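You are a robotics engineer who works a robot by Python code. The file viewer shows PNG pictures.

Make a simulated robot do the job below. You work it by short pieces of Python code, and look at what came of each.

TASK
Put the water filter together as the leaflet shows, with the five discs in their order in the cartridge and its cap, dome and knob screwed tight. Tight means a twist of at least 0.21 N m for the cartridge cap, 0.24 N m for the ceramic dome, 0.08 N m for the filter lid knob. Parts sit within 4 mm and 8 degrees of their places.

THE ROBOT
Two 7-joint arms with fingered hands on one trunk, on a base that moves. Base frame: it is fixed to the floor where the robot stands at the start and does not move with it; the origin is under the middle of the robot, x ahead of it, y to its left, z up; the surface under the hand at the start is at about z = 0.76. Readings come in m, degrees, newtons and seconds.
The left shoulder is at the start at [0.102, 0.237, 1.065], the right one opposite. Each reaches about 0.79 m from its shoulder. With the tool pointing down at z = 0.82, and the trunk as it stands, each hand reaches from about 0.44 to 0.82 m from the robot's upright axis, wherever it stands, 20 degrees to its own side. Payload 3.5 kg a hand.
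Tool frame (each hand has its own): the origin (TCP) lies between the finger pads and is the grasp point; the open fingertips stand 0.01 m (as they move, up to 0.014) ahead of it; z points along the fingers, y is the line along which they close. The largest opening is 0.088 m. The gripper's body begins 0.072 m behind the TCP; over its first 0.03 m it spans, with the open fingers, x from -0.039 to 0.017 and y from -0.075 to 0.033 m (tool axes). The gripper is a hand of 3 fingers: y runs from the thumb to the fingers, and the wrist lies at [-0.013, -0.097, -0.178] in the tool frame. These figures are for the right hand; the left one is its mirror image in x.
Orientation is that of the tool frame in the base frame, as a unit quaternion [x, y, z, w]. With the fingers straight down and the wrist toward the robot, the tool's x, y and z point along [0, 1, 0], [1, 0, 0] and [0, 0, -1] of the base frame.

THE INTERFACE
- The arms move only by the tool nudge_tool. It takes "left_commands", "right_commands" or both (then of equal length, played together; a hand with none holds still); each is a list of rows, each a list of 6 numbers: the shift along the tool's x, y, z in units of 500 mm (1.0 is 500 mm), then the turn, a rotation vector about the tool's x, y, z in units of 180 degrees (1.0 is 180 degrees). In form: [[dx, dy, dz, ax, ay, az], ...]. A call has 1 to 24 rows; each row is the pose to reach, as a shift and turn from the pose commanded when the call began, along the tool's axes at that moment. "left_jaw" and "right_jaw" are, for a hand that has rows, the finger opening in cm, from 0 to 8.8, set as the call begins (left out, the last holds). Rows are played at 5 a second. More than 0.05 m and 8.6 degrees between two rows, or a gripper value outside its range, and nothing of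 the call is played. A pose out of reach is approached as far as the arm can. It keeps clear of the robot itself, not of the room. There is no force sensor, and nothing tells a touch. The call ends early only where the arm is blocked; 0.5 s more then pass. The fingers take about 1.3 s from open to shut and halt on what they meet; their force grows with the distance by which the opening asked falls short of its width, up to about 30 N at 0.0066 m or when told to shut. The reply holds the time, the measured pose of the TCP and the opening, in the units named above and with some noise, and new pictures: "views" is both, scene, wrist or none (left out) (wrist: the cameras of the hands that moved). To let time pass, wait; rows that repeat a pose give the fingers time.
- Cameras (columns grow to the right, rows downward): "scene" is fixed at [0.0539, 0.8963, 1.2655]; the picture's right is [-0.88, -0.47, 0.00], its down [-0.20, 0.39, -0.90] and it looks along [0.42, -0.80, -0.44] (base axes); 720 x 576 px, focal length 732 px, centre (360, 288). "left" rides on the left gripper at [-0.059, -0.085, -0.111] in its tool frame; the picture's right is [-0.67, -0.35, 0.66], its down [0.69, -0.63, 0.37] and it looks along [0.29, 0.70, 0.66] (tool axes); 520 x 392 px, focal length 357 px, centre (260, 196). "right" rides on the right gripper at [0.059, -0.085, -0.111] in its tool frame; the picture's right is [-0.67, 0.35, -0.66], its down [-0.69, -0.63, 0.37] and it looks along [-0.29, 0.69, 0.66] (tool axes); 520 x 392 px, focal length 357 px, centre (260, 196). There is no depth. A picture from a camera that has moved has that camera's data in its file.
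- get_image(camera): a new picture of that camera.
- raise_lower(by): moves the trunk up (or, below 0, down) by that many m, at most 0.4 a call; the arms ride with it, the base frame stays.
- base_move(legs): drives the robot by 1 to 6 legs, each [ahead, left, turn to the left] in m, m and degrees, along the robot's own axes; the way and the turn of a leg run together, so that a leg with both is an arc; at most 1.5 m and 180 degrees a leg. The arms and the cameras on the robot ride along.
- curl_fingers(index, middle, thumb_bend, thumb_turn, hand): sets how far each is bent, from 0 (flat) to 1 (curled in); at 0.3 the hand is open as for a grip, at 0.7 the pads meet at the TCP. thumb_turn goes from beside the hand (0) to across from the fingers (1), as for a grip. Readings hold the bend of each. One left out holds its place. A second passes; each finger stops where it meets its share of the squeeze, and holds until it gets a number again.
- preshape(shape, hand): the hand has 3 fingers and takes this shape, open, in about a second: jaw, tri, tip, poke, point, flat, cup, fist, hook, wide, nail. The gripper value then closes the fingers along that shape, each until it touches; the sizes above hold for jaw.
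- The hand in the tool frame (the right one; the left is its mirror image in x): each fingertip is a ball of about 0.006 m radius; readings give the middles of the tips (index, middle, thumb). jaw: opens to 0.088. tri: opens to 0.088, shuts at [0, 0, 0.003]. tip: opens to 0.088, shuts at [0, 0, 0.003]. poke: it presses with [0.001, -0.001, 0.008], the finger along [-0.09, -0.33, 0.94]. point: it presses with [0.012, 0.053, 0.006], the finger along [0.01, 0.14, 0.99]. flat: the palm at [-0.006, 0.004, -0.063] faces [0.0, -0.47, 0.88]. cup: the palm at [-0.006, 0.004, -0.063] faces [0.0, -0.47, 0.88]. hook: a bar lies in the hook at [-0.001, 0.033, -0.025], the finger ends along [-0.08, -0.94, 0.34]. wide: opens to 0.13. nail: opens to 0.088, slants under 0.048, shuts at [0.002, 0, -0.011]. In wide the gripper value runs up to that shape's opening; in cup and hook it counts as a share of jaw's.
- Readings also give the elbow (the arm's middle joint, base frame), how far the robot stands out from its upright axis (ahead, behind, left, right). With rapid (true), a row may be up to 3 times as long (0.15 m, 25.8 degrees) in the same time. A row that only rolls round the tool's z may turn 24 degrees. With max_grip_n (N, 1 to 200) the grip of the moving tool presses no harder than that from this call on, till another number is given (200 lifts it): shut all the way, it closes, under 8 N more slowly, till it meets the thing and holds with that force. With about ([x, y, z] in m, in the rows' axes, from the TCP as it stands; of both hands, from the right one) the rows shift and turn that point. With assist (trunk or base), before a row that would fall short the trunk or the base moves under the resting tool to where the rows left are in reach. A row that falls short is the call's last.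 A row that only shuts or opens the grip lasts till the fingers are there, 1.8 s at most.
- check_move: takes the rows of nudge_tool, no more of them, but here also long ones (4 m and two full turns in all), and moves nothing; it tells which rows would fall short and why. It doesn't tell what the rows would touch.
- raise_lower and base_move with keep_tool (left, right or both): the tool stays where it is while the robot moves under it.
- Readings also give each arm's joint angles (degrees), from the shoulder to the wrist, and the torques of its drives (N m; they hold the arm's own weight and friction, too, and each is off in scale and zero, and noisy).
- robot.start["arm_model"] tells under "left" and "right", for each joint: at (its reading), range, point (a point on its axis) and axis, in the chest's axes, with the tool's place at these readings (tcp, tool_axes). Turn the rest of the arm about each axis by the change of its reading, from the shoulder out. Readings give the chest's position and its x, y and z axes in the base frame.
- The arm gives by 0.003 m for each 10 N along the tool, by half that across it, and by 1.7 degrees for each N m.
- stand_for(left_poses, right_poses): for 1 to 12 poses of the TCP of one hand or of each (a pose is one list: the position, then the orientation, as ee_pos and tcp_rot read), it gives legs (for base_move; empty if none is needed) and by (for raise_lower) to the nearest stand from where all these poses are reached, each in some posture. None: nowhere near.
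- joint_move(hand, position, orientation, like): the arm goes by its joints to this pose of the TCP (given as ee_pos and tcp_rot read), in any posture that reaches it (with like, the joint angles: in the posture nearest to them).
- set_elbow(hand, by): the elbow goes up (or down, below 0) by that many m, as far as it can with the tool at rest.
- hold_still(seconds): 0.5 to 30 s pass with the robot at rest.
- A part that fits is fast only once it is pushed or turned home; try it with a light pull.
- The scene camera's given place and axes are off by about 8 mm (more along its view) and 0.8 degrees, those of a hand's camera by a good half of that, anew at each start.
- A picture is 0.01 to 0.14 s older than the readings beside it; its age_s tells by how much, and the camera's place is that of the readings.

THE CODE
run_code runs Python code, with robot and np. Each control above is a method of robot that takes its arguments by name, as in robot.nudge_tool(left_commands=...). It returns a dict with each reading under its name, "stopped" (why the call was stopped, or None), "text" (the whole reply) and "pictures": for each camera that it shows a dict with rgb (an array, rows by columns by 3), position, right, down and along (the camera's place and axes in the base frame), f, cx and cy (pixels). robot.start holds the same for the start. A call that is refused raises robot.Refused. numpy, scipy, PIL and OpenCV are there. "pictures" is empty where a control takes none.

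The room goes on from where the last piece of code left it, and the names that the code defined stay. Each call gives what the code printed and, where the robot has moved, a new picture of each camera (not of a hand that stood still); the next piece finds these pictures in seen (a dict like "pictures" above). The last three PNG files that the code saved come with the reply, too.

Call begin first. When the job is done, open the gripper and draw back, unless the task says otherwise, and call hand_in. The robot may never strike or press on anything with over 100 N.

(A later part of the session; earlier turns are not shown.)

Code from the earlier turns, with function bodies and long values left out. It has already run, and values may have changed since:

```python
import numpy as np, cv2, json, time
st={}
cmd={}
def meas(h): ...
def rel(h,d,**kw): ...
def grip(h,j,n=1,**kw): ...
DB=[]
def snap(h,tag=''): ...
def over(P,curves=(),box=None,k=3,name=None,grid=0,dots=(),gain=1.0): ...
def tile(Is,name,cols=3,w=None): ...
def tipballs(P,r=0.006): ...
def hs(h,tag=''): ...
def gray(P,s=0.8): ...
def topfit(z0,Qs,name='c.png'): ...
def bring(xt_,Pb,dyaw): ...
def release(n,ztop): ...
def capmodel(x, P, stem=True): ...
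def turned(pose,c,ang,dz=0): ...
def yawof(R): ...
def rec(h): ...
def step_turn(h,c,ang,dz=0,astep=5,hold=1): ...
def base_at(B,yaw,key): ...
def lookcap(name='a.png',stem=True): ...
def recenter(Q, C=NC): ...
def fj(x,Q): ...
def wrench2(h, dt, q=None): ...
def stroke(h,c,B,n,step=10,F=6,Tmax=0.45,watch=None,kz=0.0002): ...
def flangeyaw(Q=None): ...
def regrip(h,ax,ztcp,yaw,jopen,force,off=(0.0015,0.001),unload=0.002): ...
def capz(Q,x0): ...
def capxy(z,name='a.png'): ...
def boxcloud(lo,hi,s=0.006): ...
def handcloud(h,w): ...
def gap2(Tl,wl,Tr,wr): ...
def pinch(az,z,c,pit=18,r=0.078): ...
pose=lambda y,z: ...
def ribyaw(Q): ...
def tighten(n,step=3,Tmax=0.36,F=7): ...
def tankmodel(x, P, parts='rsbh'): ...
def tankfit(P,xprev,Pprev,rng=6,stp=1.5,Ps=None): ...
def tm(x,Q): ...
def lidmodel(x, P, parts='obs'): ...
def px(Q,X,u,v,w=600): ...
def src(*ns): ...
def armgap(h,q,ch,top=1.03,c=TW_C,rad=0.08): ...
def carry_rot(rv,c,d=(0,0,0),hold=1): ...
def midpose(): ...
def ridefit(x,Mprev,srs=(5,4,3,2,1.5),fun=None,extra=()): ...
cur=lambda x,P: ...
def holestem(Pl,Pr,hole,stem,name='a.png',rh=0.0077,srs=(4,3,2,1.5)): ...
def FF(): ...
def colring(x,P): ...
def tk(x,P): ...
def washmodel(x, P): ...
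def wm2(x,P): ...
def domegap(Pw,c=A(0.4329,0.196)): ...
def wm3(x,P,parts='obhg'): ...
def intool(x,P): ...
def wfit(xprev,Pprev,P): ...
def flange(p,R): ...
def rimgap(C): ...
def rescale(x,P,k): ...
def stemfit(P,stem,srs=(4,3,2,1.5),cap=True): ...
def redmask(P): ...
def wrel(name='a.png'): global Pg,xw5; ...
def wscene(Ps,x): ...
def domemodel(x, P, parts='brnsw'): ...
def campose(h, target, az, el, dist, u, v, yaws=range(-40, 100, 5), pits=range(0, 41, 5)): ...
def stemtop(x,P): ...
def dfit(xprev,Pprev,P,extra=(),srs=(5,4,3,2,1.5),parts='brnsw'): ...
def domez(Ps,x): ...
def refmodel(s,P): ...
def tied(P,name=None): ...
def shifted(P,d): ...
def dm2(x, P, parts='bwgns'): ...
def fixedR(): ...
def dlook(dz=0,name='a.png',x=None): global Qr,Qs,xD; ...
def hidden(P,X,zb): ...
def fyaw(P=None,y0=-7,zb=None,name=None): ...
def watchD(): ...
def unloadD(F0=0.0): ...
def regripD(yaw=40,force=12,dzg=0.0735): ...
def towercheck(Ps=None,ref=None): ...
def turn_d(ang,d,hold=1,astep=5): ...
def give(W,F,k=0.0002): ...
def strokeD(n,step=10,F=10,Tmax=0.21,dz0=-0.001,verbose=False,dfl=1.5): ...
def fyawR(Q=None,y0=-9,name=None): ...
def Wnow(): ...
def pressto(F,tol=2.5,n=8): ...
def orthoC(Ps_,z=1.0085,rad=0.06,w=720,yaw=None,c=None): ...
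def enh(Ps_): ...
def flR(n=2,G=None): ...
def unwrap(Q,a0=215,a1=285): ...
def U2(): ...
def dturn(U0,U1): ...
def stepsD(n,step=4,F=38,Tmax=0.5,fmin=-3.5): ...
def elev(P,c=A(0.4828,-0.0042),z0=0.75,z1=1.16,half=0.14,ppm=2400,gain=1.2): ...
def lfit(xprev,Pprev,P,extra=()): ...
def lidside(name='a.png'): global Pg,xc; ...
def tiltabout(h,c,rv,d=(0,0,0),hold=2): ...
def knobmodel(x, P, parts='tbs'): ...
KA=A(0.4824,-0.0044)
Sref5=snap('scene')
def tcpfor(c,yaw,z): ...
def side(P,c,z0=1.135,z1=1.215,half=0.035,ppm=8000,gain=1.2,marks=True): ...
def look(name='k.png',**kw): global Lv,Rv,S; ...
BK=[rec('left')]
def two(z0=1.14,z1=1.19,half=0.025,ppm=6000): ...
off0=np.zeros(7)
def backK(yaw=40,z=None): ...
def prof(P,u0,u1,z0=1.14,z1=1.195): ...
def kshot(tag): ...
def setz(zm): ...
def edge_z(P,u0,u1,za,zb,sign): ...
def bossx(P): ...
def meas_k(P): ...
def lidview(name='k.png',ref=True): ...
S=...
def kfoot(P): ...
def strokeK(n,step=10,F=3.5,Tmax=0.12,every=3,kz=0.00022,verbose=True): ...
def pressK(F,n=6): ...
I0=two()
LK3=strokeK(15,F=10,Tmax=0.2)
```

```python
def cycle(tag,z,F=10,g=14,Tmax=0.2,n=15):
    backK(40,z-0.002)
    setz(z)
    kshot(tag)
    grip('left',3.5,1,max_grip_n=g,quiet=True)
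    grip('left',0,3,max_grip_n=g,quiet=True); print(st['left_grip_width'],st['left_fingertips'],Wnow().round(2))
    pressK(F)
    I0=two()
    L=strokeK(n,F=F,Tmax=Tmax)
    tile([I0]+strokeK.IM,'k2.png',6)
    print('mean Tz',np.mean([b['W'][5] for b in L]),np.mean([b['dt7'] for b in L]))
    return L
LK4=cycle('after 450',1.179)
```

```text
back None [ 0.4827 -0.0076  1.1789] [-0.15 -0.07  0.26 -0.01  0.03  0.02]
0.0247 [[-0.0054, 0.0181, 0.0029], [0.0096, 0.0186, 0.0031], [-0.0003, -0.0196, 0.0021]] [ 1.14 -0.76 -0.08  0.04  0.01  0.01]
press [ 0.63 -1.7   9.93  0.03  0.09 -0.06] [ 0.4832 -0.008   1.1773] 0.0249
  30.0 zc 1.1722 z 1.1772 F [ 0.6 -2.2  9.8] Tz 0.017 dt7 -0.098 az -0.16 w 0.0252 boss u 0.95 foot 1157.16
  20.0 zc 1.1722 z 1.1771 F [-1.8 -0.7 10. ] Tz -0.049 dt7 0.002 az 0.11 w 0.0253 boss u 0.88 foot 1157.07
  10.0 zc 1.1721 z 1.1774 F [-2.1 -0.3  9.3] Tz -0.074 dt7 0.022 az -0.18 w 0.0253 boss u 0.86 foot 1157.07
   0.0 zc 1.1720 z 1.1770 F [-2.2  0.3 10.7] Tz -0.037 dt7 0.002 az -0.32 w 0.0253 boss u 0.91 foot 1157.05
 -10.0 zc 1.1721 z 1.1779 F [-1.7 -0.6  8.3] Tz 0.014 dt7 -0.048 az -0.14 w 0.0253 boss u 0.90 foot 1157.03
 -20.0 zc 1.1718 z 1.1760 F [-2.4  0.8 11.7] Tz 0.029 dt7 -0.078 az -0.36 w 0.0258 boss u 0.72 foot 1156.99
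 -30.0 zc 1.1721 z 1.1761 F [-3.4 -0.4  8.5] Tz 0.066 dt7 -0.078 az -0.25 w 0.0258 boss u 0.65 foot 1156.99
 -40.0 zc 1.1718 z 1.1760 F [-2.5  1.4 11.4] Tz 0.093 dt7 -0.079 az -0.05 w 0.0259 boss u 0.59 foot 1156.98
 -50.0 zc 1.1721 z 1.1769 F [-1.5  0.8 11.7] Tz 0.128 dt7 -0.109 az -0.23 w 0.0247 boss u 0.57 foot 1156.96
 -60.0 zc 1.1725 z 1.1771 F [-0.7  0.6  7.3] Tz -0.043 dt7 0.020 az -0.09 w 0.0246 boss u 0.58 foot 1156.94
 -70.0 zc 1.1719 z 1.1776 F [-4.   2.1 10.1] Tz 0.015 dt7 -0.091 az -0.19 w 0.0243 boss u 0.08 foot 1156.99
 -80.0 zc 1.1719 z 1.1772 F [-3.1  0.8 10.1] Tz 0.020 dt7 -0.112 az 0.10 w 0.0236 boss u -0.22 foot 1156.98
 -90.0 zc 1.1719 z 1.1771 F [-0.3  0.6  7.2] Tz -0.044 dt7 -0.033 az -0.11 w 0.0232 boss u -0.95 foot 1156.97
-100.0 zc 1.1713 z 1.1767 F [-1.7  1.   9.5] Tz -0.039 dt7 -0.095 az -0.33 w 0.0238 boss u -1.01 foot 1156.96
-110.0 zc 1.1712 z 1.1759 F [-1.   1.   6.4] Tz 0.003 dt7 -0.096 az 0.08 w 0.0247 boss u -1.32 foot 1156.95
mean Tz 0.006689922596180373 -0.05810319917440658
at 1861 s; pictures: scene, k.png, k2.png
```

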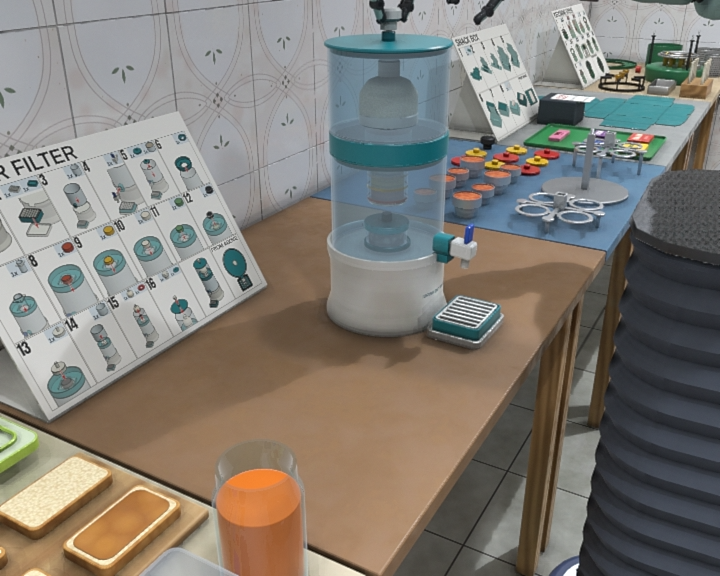

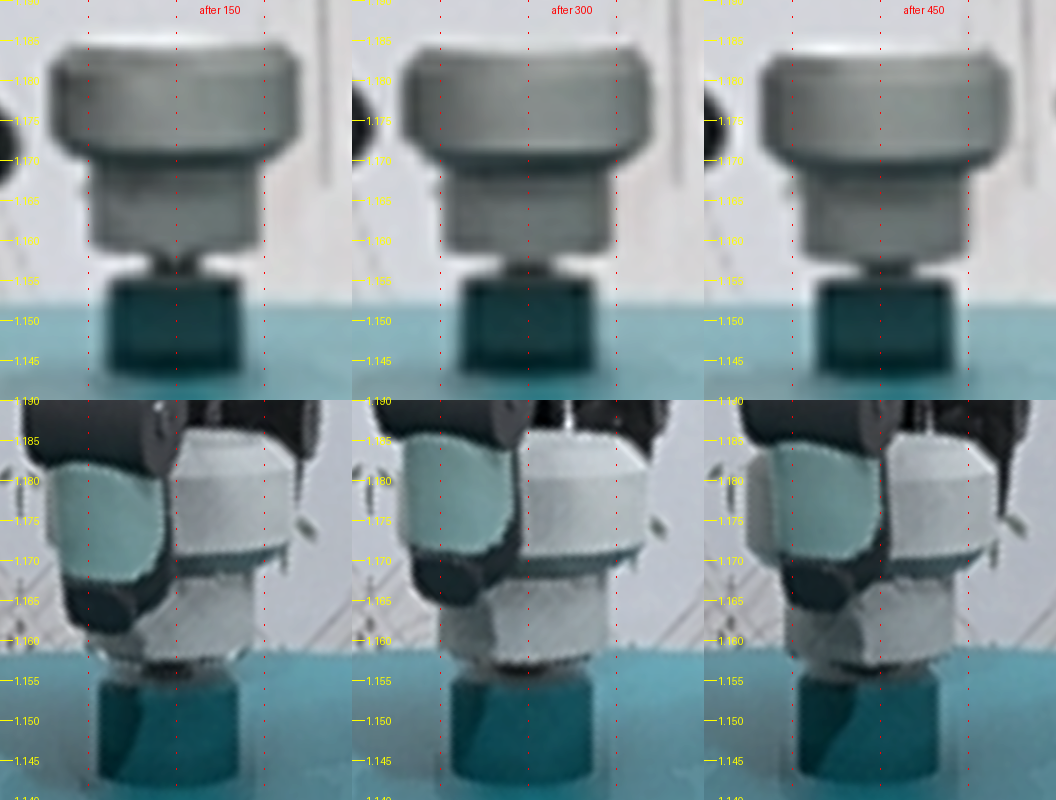

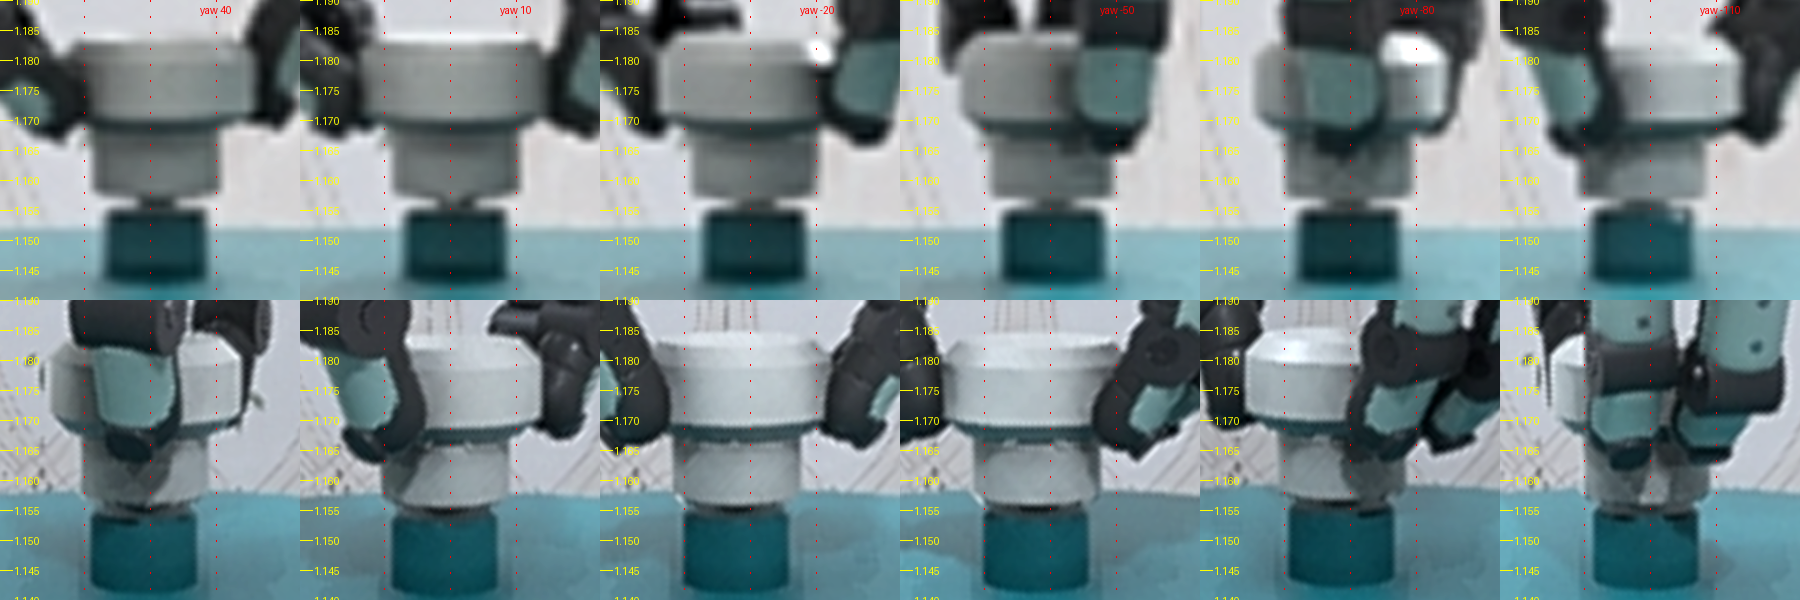

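```python
S=snap('scene'); towercheck(S,Sref5); towercheck(S)
print(Wnow().round(2),st['left_fingertips'])
lidview(ref=False)
Lv=hs('left'); over(Lv,tipballs(Lv),(180,150,400,370),4,'l.png');
```

```text
{'stand': [-0.5, -0.25], 'tap': [0.0, 0.0], 'collar': [0.0, 0.0], 'collarR': [0.0, 0.0], 'upper': [0.0, 0.0]}
{'stand': [0.25, -0.75], 'tap': [0.0, 0.25], 'collar': [0.75, 0.25], 'collarR': [0.75, 0.5], 'upper': [0.75, -0.25]}
[-1.04  0.97  6.43  0.12 -0.05  0.  ] [[-0.0045, 0.0166, 0.0027], [0.0089, 0.0185, 0.0025], [-0.001, -0.0193, 0.0025]]
at 1861 s; pictures: k.png, l.png
```

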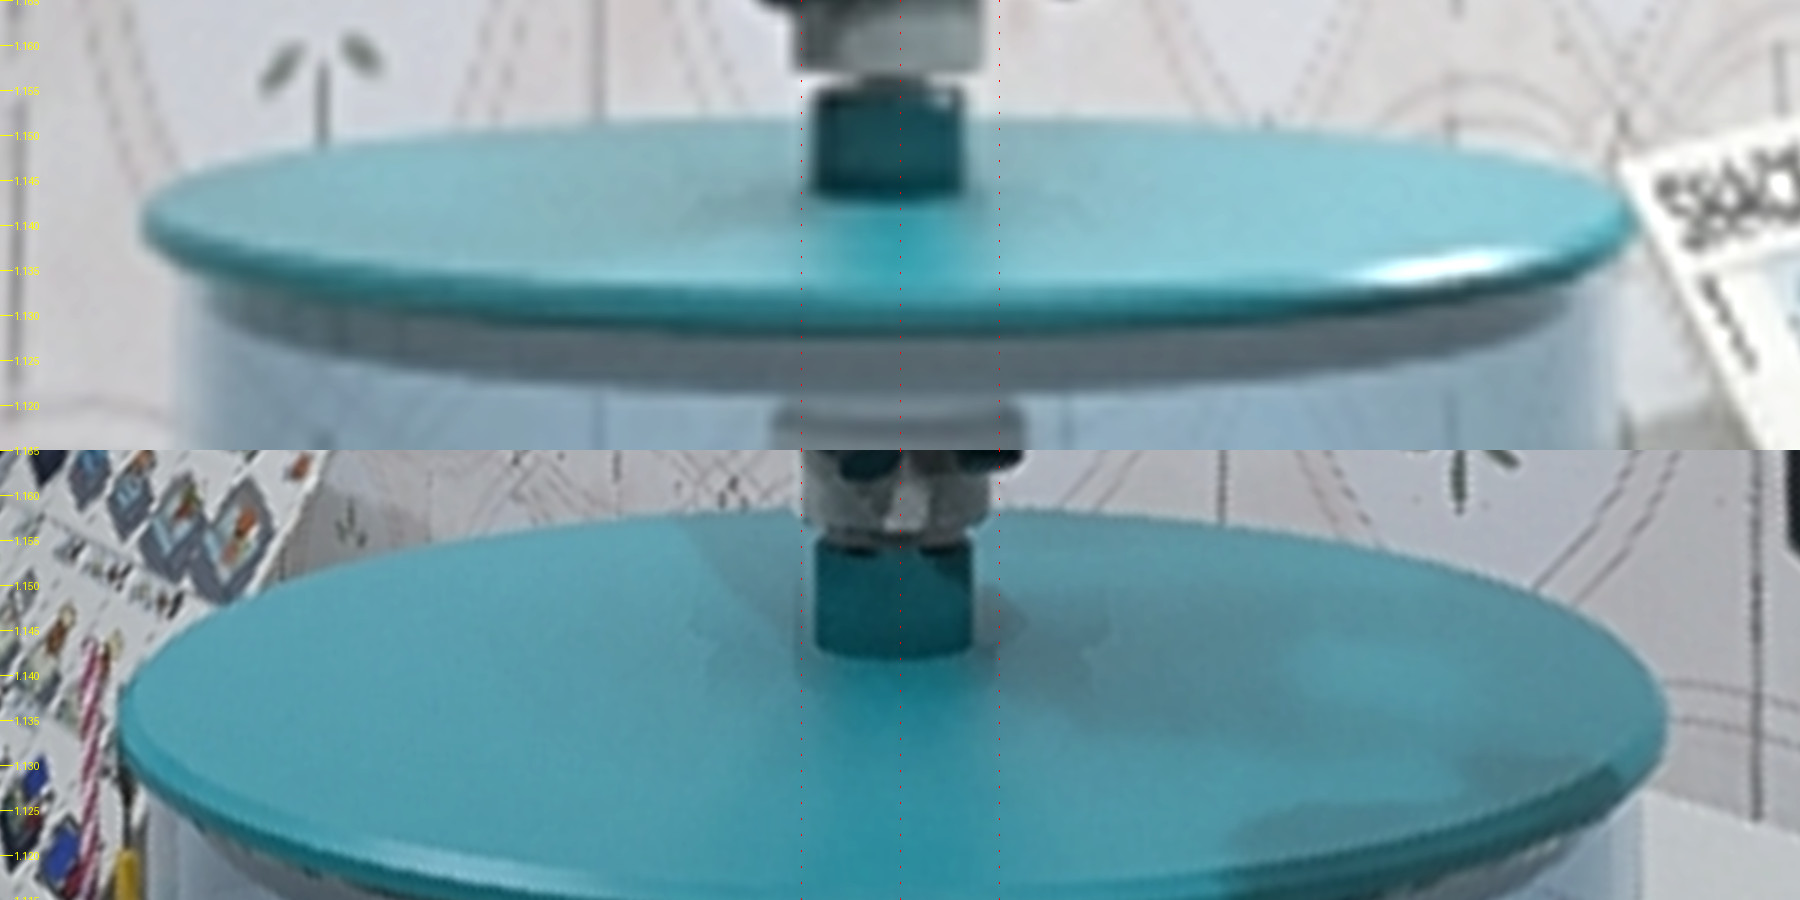

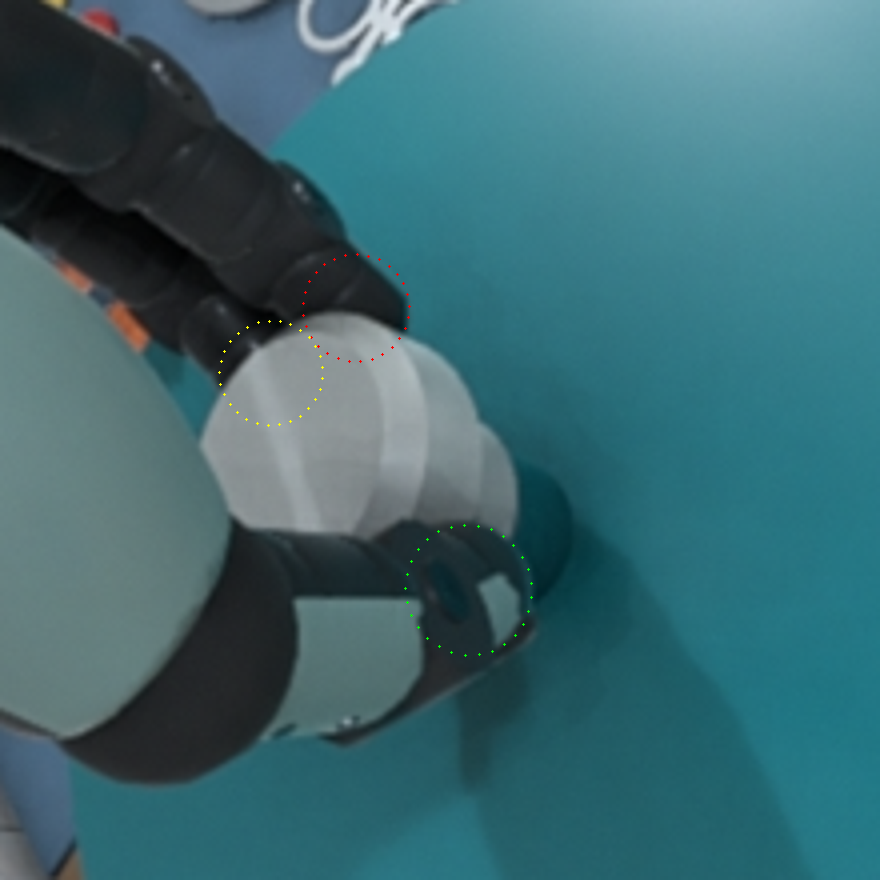

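```python
pressK(0.5)
rel('left',(-0.0009,-0.0014,0),hold=2,quiet=True); S=snap('scene'); print(Wnow().round(2),kfoot(S))
lidview(ref=False)
def strokeK(n,step=10,F=3.5,Tmax=0.12,every=3,kz=0.00022,verbose=True):
    IM=[]; LOG=[]; d=np.zeros(3); strokeK.stop=False
    for i in range(n):
        r=turn_d(-step,d)
        b=rec('left'); dt=b['tq']-base_at(BK,b['yaw'],'tq')-off0; W=wrench2('left',dt); b['W']=W; b['dt7']=dt[6]; LOG.append(b)
        S=snap('scene'); b['S']=S['id']; b['L']=snap('left')['id']; bx,f=kfoot(S)
        if verbose: print('%6.1f'%b['yaw'],'zc %.4f'%cmd['left'][0][2],'z %.4f'%b['z'],'F',W[:3].round(1),'Tz %.3f'%W[5],'dt7 %.3f'%dt[6],'az %.2f'%b['a'][2],'w',b['w'],'boss u %.2f foot %.2f'%(bx,f))
        if every and i%every==every-1: IM.append(two())
        d=np.zeros(3); f=np.hypot(W[0],W[1])
        if f>3.5: d[:2]=W[:2]/f*0.0003
        d[2]=np.clip((W[2]-F)*kz,-0.001,0.001)
        if r['stopped'] or abs(W[5])>Tmax or f>7 or abs(bx-0.2)>2.2: print('STOP'); strokeK.stop=True; break
    strokeK.IM=IM; return LOG
```

```text
press [-0.51 -0.59  1.58  0.04 -0.02 -0.04] [ 0.4786 -0.0021  1.1763] 0.0241
[-0.13 -0.11  1.06  0.06 -0.02  0.01] (np.float64(-1.677717670532688), np.float64(1156.9605087462303))
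at 1863 s; pictures: scene, k.png
```

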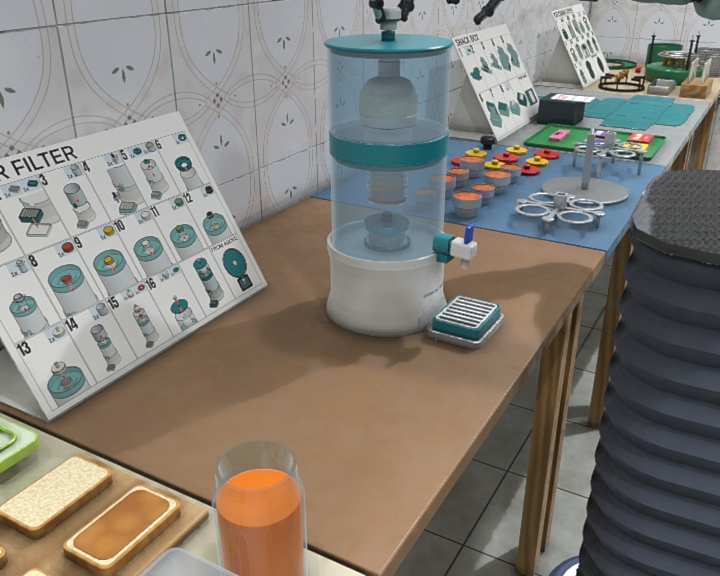

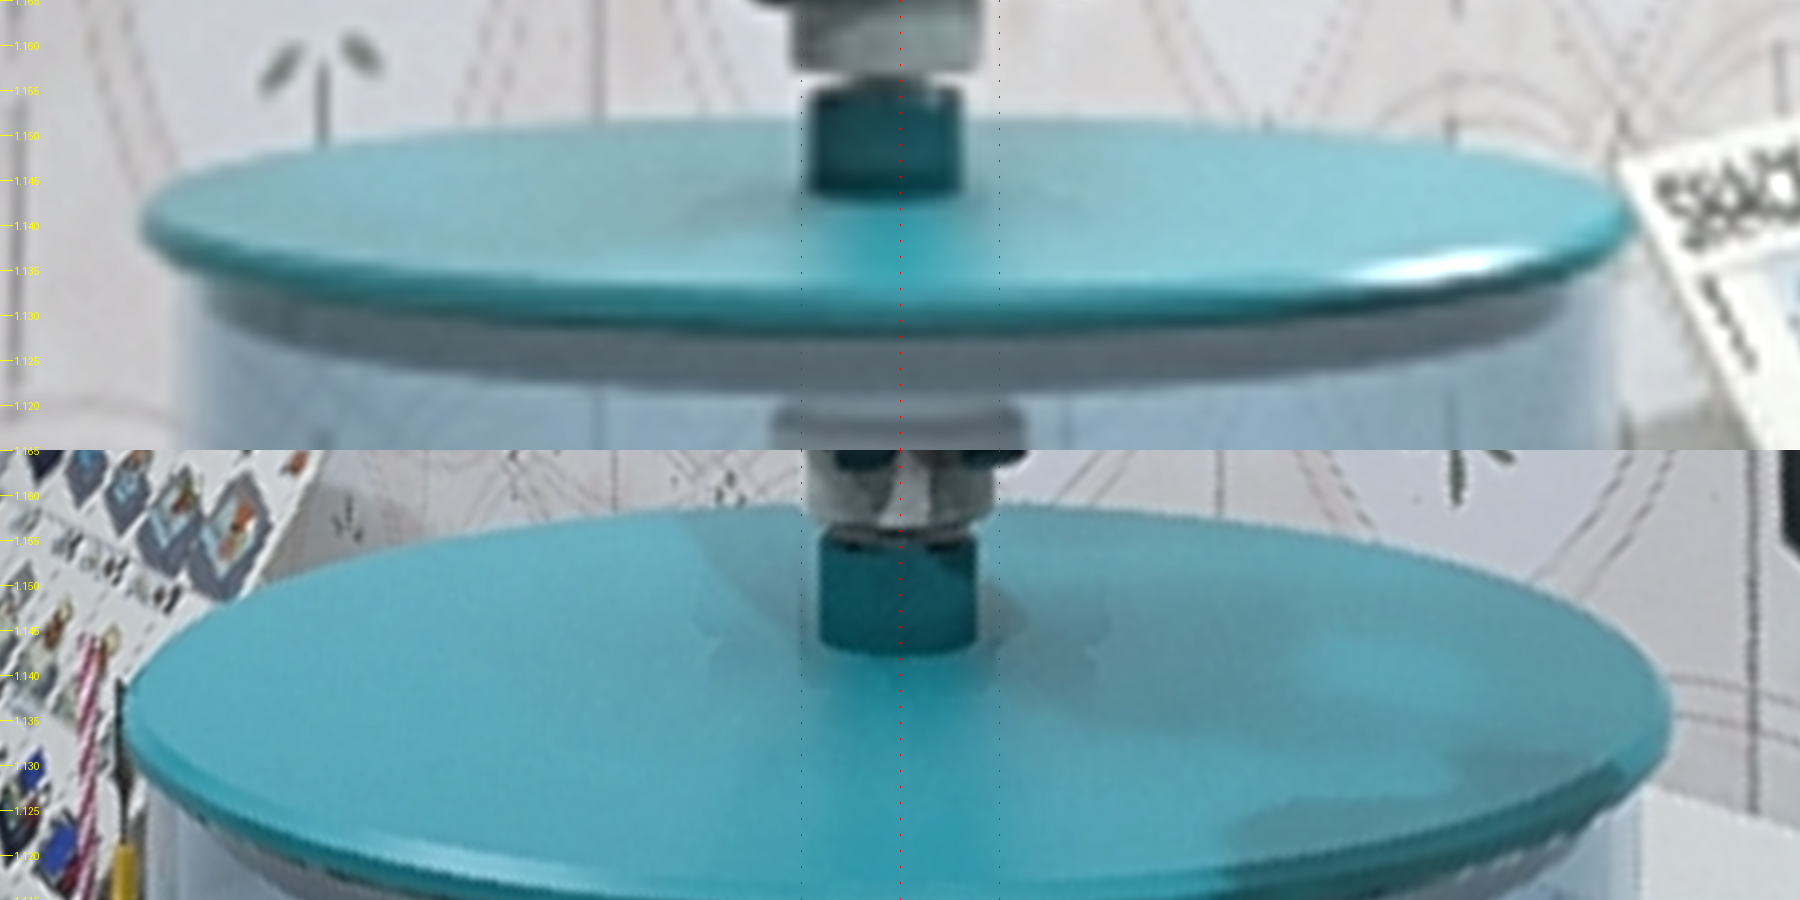

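```python
for i in range(6):
    rel('left',(-0.0006,-0.00037,0),hold=1,quiet=True); S=snap('scene'); bx,f=kfoot(S); print(Wnow().round(2),'%.2f %.2f'%(bx,f))
    if bx>-0.3: break
lidview(ref=False)
```

```text
[ 0.83  0.02  1.13  0.05  0.   -0.  ] -0.73 1156.99
[ 0.37  0.26  0.84 -0.   -0.03  0.06] -0.66 1157.00
[ 0.85  0.51  0.93  0.02 -0.01  0.03] 0.14 1156.95
at 1865 s; pictures: scene, k.png
```

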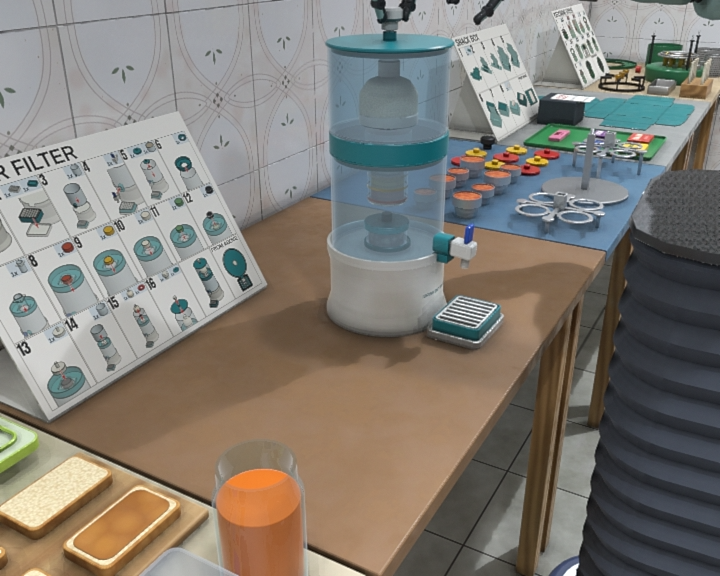

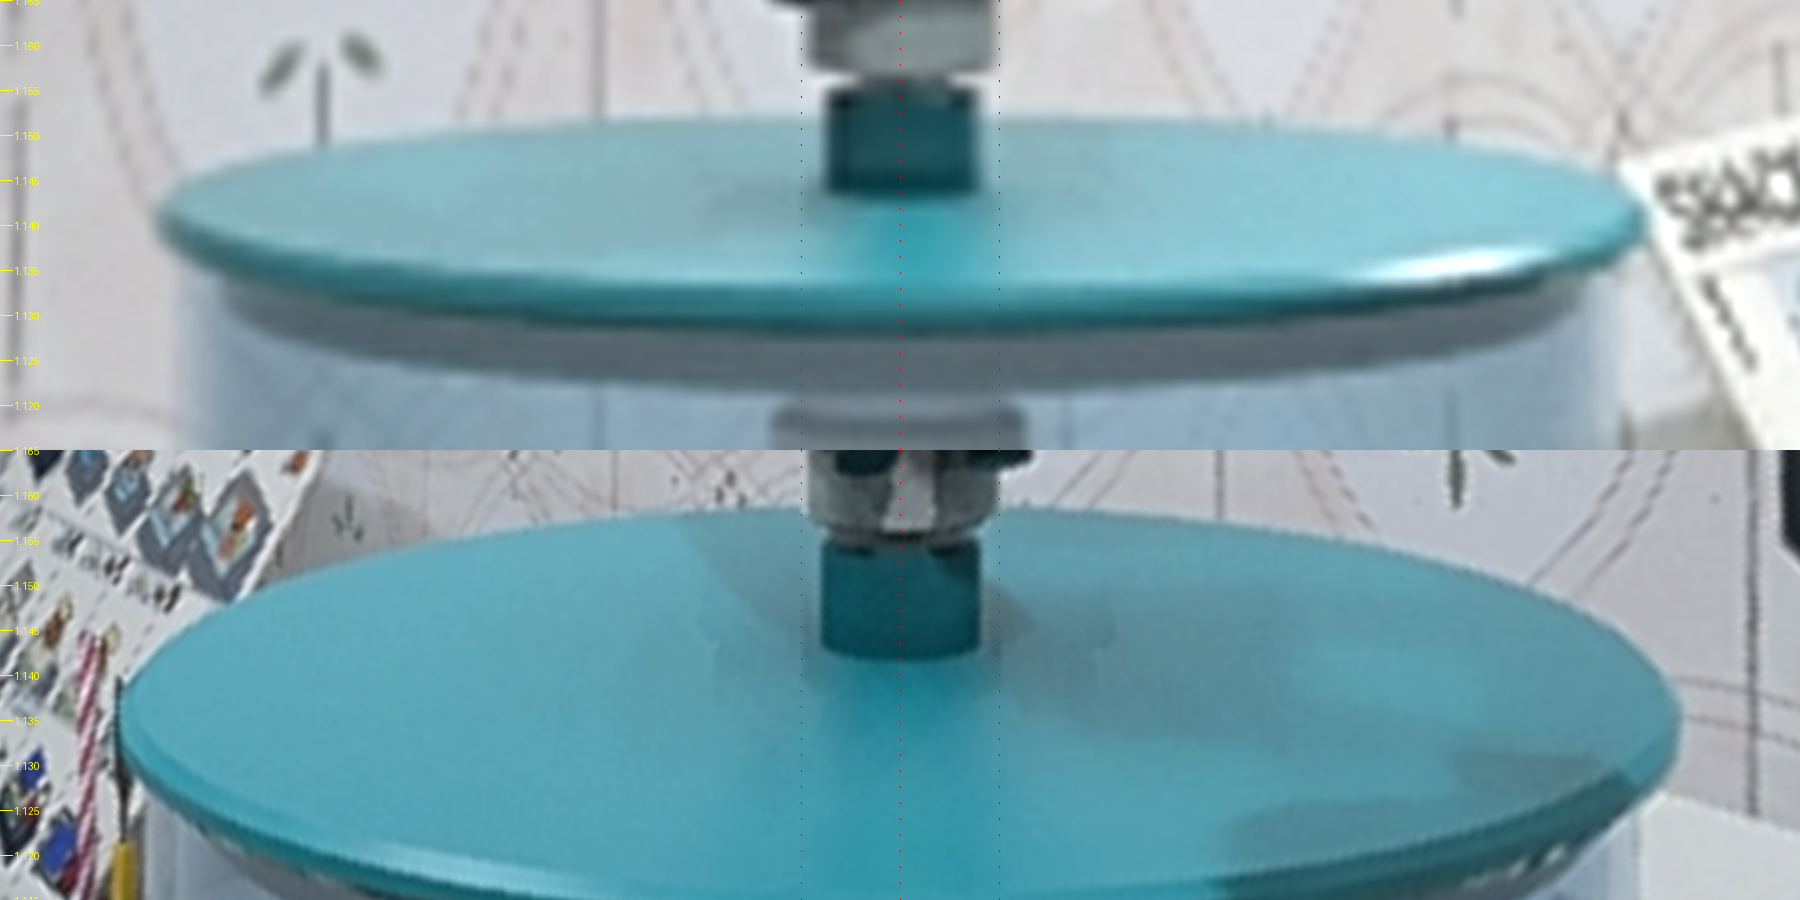

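```python
LK5=cycle('after 600',1.1785)
```

```text
back None [ 0.4831 -0.0073  1.1784] [-0.32  0.05  0.25 -0.01 -0.01  0.03]
0.0261 [[-0.005, 0.0189, 0.0032], [0.0088, 0.0191, 0.0023], [-0.0002, -0.0189, 0.0021]] [-0.8  -0.47  0.5   0.06 -0.02  0.05]
press [ 0.91 -1.74  9.35  0.03  0.02  0.01] [ 0.4828 -0.006   1.1779] 0.0247
  30.0 zc 1.1725 z 1.1774 F [ 1.2 -1.   9.1] Tz 0.031 dt7 -0.098 az -0.10 w 0.0249 boss u 0.23 foot 1157.01
  20.0 zc 1.1723 z 1.1772 F [ 0.9 -1.1 10. ] Tz -0.000 dt7 -0.078 az -0.21 w 0.0248 boss u 0.27 foot 1156.99
  10.0 zc 1.1723 z 1.1774 F [ 0.3 -1.2  7.6] Tz 0.007 dt7 -0.068 az -0.02 w 0.0248 boss u 0.21 foot 1157.07
   0.0 zc 1.1717 z 1.1771 F [-1.4 -1.  11.1] Tz -0.018 dt7 -0.058 az -0.24 w 0.0248 boss u 0.21 foot 1157.00
 -10.0 zc 1.1720 z 1.1774 F [-2.  -0.3  9.7] Tz 0.051 dt7 -0.078 az 0.18 w 0.0249 boss u 0.20 foot 1157.03
 -20.0 zc 1.1719 z 1.1761 F [0.3 0.3 9.9] Tz 0.039 dt7 -0.058 az -0.20 w 0.026 boss u 0.39 foot 1157.00
 -30.0 zc 1.1719 z 1.1762 F [0.7 1.7 6.5] Tz -0.055 dt7 0.062 az 0.00 w 0.026 boss u 0.58 foot 1157.00
 -40.0 zc 1.1711 z 1.1759 F [-1.6  0.8 10. ] Tz 0.044 dt7 -0.039 az -0.20 w 0.026 boss u 0.54 foot 1157.01
 -50.0 zc 1.1711 z 1.1755 F [-0.2  1.3 10.5] Tz 0.046 dt7 -0.019 az -0.23 w 0.0262 boss u 0.55 foot 1157.01
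 -60.0 zc 1.1712 z 1.1753 F [ 0.3  2.4 10.6] Tz -0.003 dt7 0.010 az -0.23 w 0.0262 boss u 0.74 foot 1157.56
 -70.0 zc 1.1713 z 1.1754 F [0.3 1.7 7.7] Tz 0.046 dt7 -0.021 az -0.19 w 0.0263 boss u 0.90 foot 1157.34
 -80.0 zc 1.1708 z 1.1751 F [-0.   2.4  9.8] Tz -0.001 dt7 -0.022 az -0.13 w 0.0263 boss u 0.94 foot 1157.02
 -90.0 zc 1.1708 z 1.1747 F [1.  2.7 9.3] Tz 0.028 dt7 -0.023 az -0.23 w 0.0262 boss u 1.00 foot 1160.21
-100.0 zc 1.1706 z 1.1746 F [0.3 1.9 9.6] Tz -0.022 dt7 -0.025 az -0.10 w 0.0257 boss u 1.00 foot 1159.83
-110.0 zc 1.1705 z 1.1746 F [-0.   0.6  6.5] Tz -0.025 dt7 -0.046 az -0.15 w 0.0264 boss u 0.88 foot 1159.80
mean Tz 0.011154030831781958 -0.037436532507739914
at 1887 s; pictures: scene, k.png, k2.png
```

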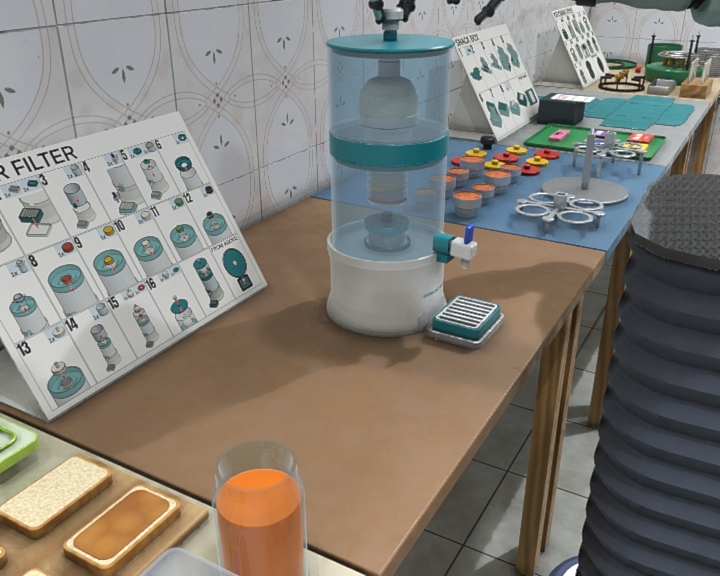

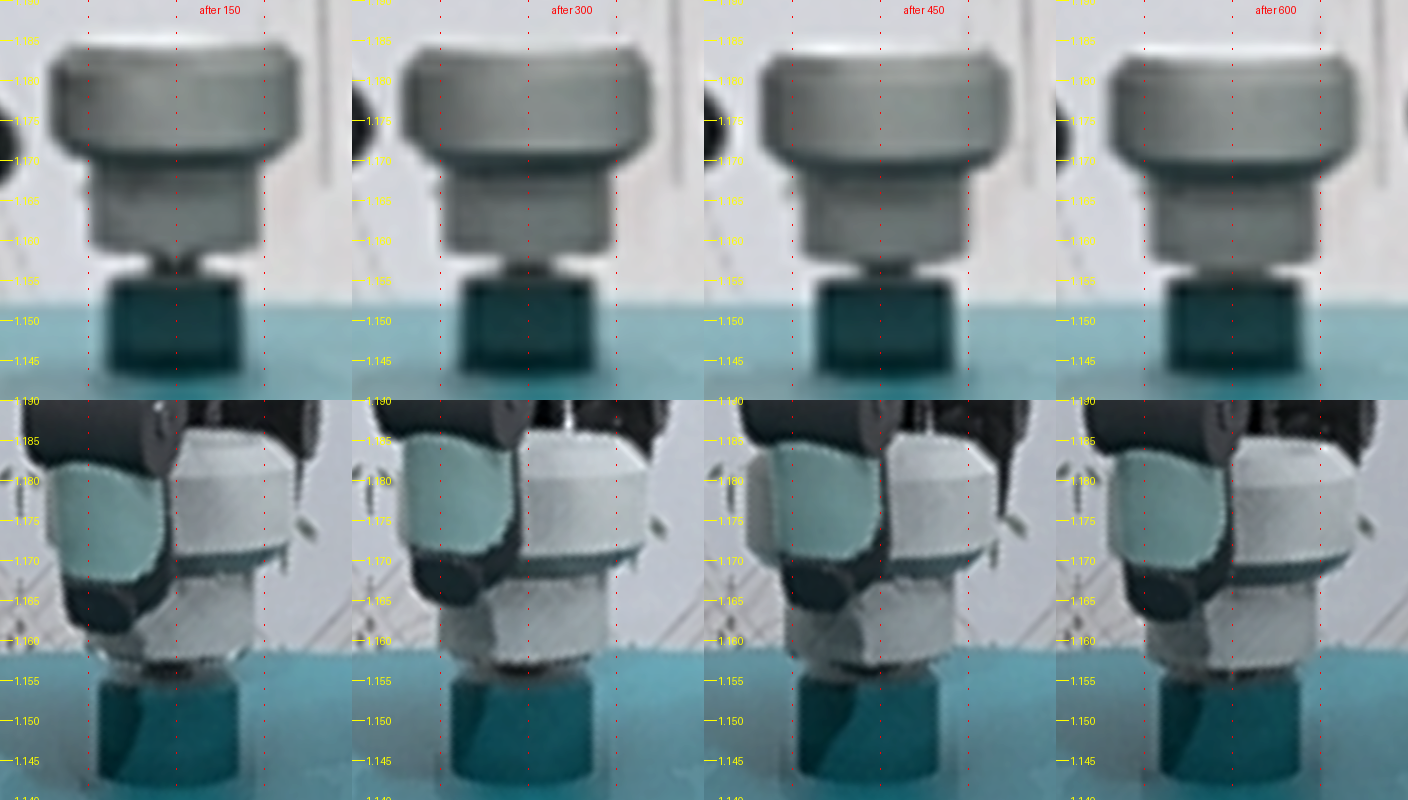

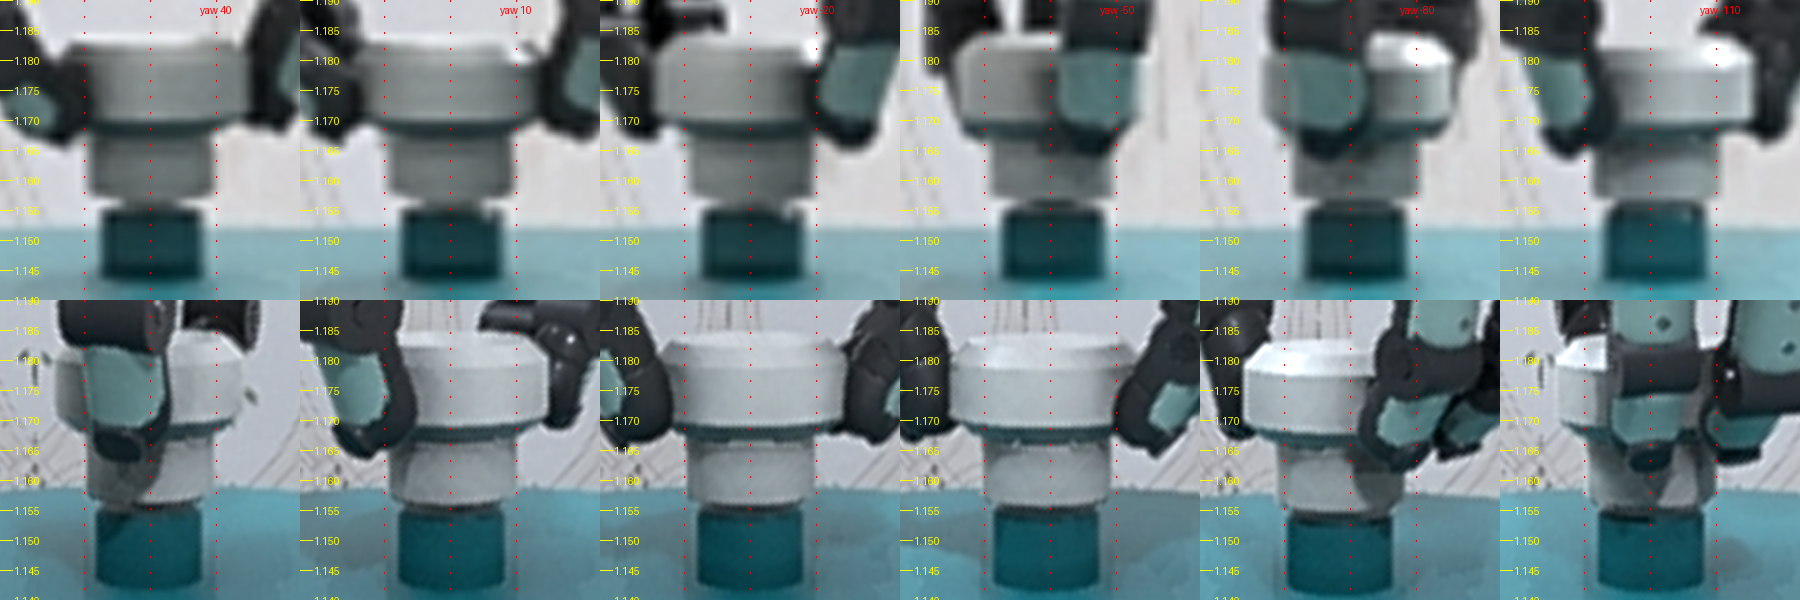

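```python
LK6=cycle('after 750',1.178,F=11,g=15)
```

```text
back None [ 0.4841 -0.0062  1.1774] [-0.85 -0.26  0.93 -0.   -0.04  0.02]
0.0225 [[-0.0053, 0.0173, 0.0037], [0.0094, 0.0189, 0.0036], [-0.0002, -0.0202, 0.0031]] [-1.37 -0.52  0.95  0.03 -0.03 -0.01]
press [ 0.21 -1.86 10.01  0.01  0.05 -0.06] [ 0.4829 -0.0075  1.1747] 0.0245
  30.0 zc 1.1706 z 1.1760 F [-0.9 -1.8 10.6] Tz 0.067 dt7 -0.108 az -0.26 w 0.0245 boss u 1.21 foot 1158.44
  20.0 zc 1.1705 z 1.1761 F [-1.3 -1.5  8.4] Tz 0.040 dt7 -0.088 az -0.21 w 0.0245 boss u 1.23 foot 1158.40
  10.0 zc 1.1699 z 1.1754 F [-2.1 -1.3  8.1] Tz 0.032 dt7 -0.058 az 0.14 w 0.0245 boss u 1.16 foot 1157.11
   0.0 zc 1.1693 z 1.1752 F [-2.3 -1.6 12. ] Tz -0.001 dt7 -0.078 az 0.08 w 0.0245 boss u 1.17 foot 1156.99
 -10.0 zc 1.1695 z 1.1751 F [-3.5 -1.7 12.3] Tz 0.032 dt7 -0.108 az 0.18 w 0.0246 boss u 1.11 foot 1158.67
 -20.0 zc 1.1698 z 1.1748 F [-3.9  0.6  9.6] Tz 0.055 dt7 -0.078 az 0.05 w 0.0245 boss u 0.30 foot 1157.61
 -30.0 zc 1.1695 z 1.1752 F [-2.3  0.2  9.4] Tz 0.103 dt7 -0.098 az -0.16 w 0.0245 boss u 0.42 foot 1157.74
 -40.0 zc 1.1691 z 1.1757 F [-2.9  2.7 11.8] Tz 0.093 dt7 -0.059 az -0.31 w 0.0246 boss u 0.42 foot 1158.60
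 -50.0 zc 1.1693 z 1.1742 F [-4.1  1.3 11.7] Tz 0.038 dt7 -0.059 az -0.23 w 0.0246 boss u 0.28 foot 1158.81
 -60.0 zc 1.1695 z 1.1741 F [-2.7  1.4 11.2] Tz 0.040 dt7 -0.070 az -0.34 w 0.0246 boss u 0.27 foot 1158.82
 -70.0 zc 1.1695 z 1.1749 F [-2.3  0.8  8.2] Tz -0.005 dt7 -0.061 az -0.08 w 0.0246 boss u 0.29 foot 1159.09
 -80.0 zc 1.1689 z 1.1746 F [-3.6  2.1  9.5] Tz 0.067 dt7 -0.142 az -0.36 w 0.0247 boss u -0.10 foot 1162.28
 -90.0 zc 1.1686 z 1.1741 F [-2.   0.1  9.8] Tz -0.056 dt7 -0.073 az 0.11 w 0.0244 boss u -0.22 foot 1162.08
-100.0 zc 1.1683 z 1.1728 F [-2.7  1.3 10.2] Tz -0.046 dt7 -0.095 az -0.21 w 0.0249 boss u -0.40 foot 1160.88
-110.0 zc 1.1681 z 1.1692 F [-2.6 -0.7 -0.7] Tz 0.035 dt7 -0.066 az -0.51 w 0.0171 boss u -2.57 foot 1161.07
STOP
mean Tz 0.032886281068569265 -0.08276986584107325
at 1910 s; pictures: scene, left, k.png, k2.png
```

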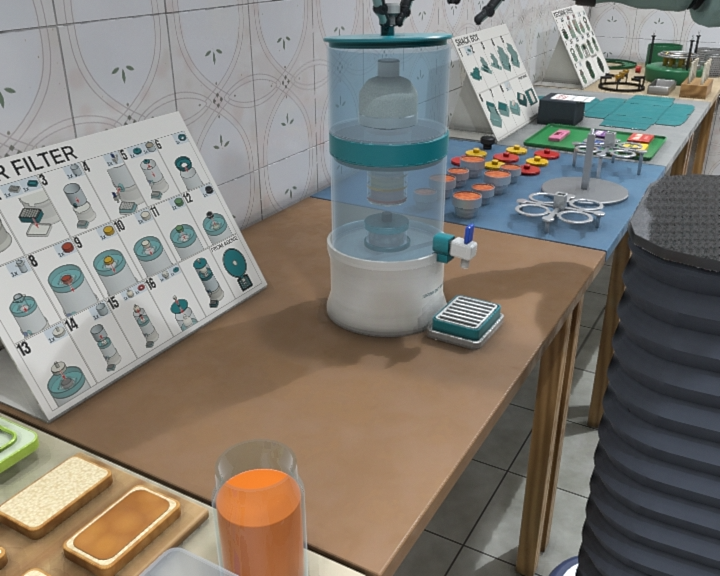

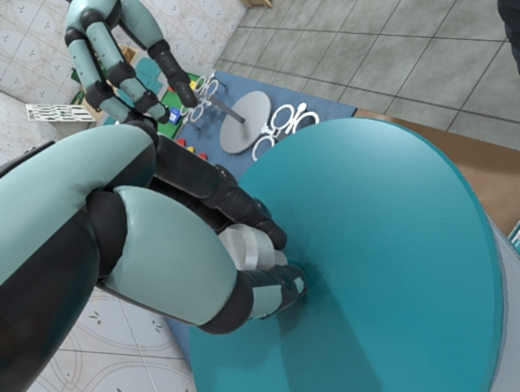

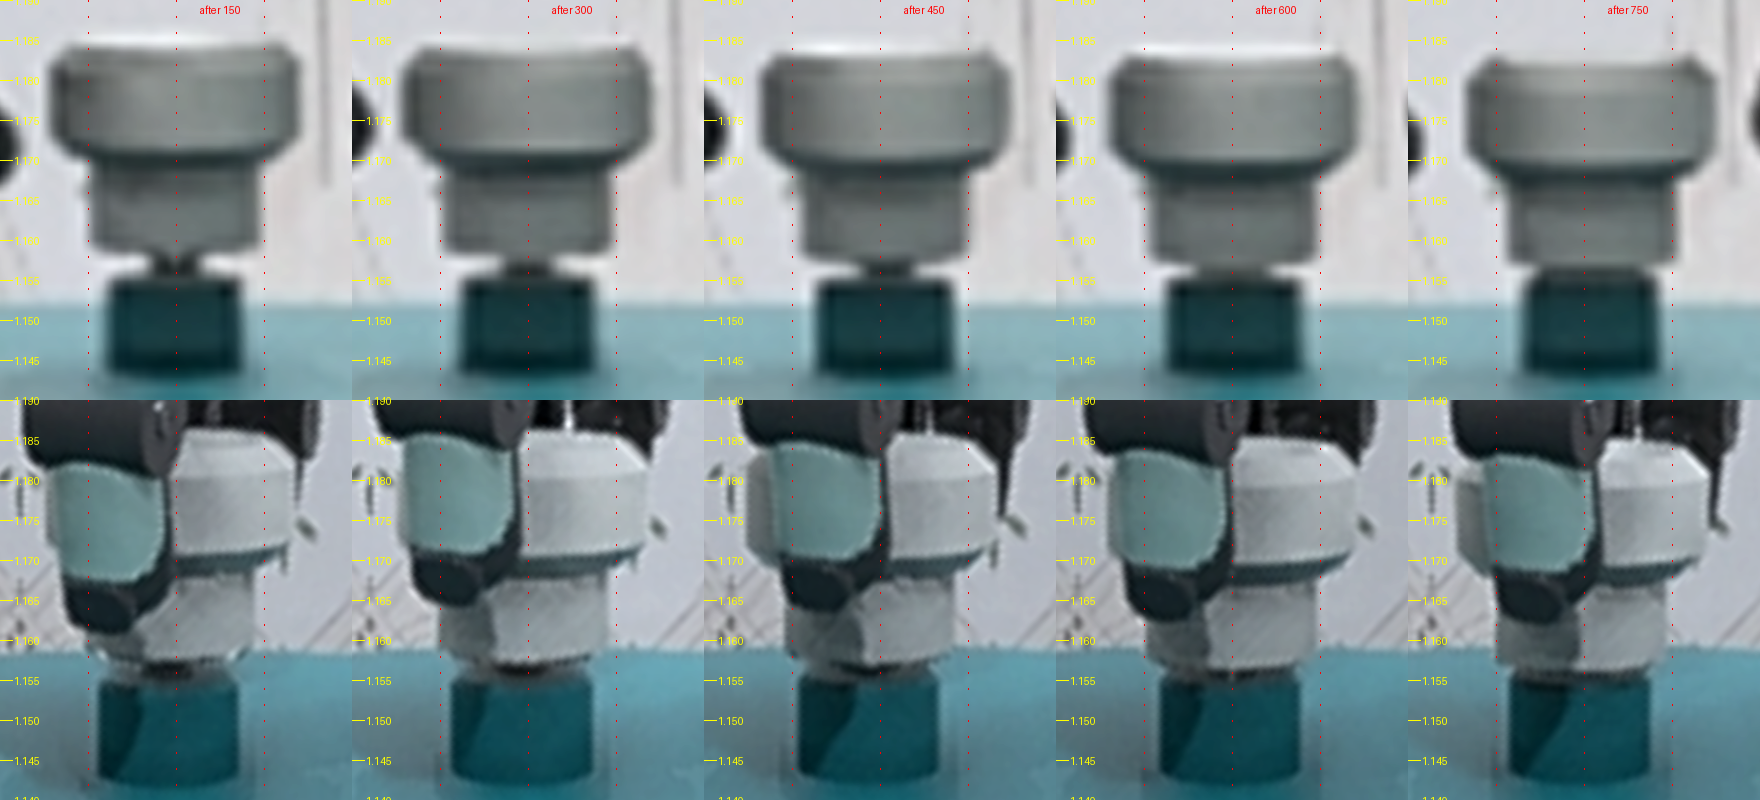

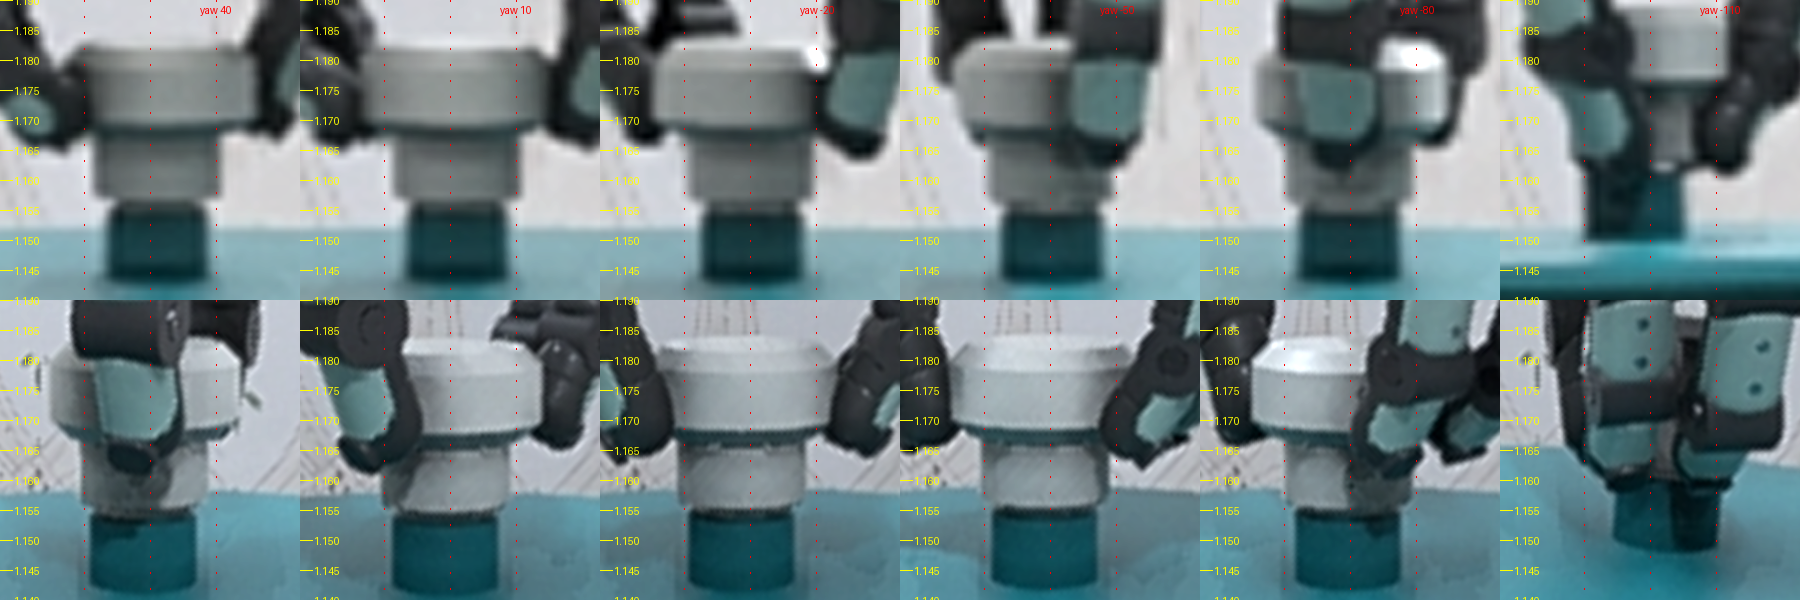

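```python
S=snap('scene'); Rv=snap('right'); Lv=hs('left')
towercheck(S,Sref5)
print(Wnow().round(2),st['left_fingertips'],st['left_grip_width'],meas('left')[0],cmd['left'][0])
tile([side(S,KA,1.105,1.195,0.1,9000),side(Rv,KA,1.09,1.195,0.1,9000)],'k.png',1)
over(Lv,tipballs(Lv),(160,100,520,392),3,'l.png');
```

```text
{'stand': [-0.5, -0.5], 'tap': [0.0, 0.0], 'collar': [0.0, 0.0], 'collarR': [0.0, 0.0], 'upper': [-0.25, 0.0]}
[-2.62 -0.71 -0.69  0.   -0.06  0.03] [[-0.0044, 0.0104, 0.0019], [0.0089, 0.0147, 0.0033], [-0.0026, -0.011, 0.0018]] 0.0171 [ 0.4788 -0.0031  1.1692] [ 0.4801 -0.0037  1.1681]
at 1910 s; pictures: k.png, l.png
```

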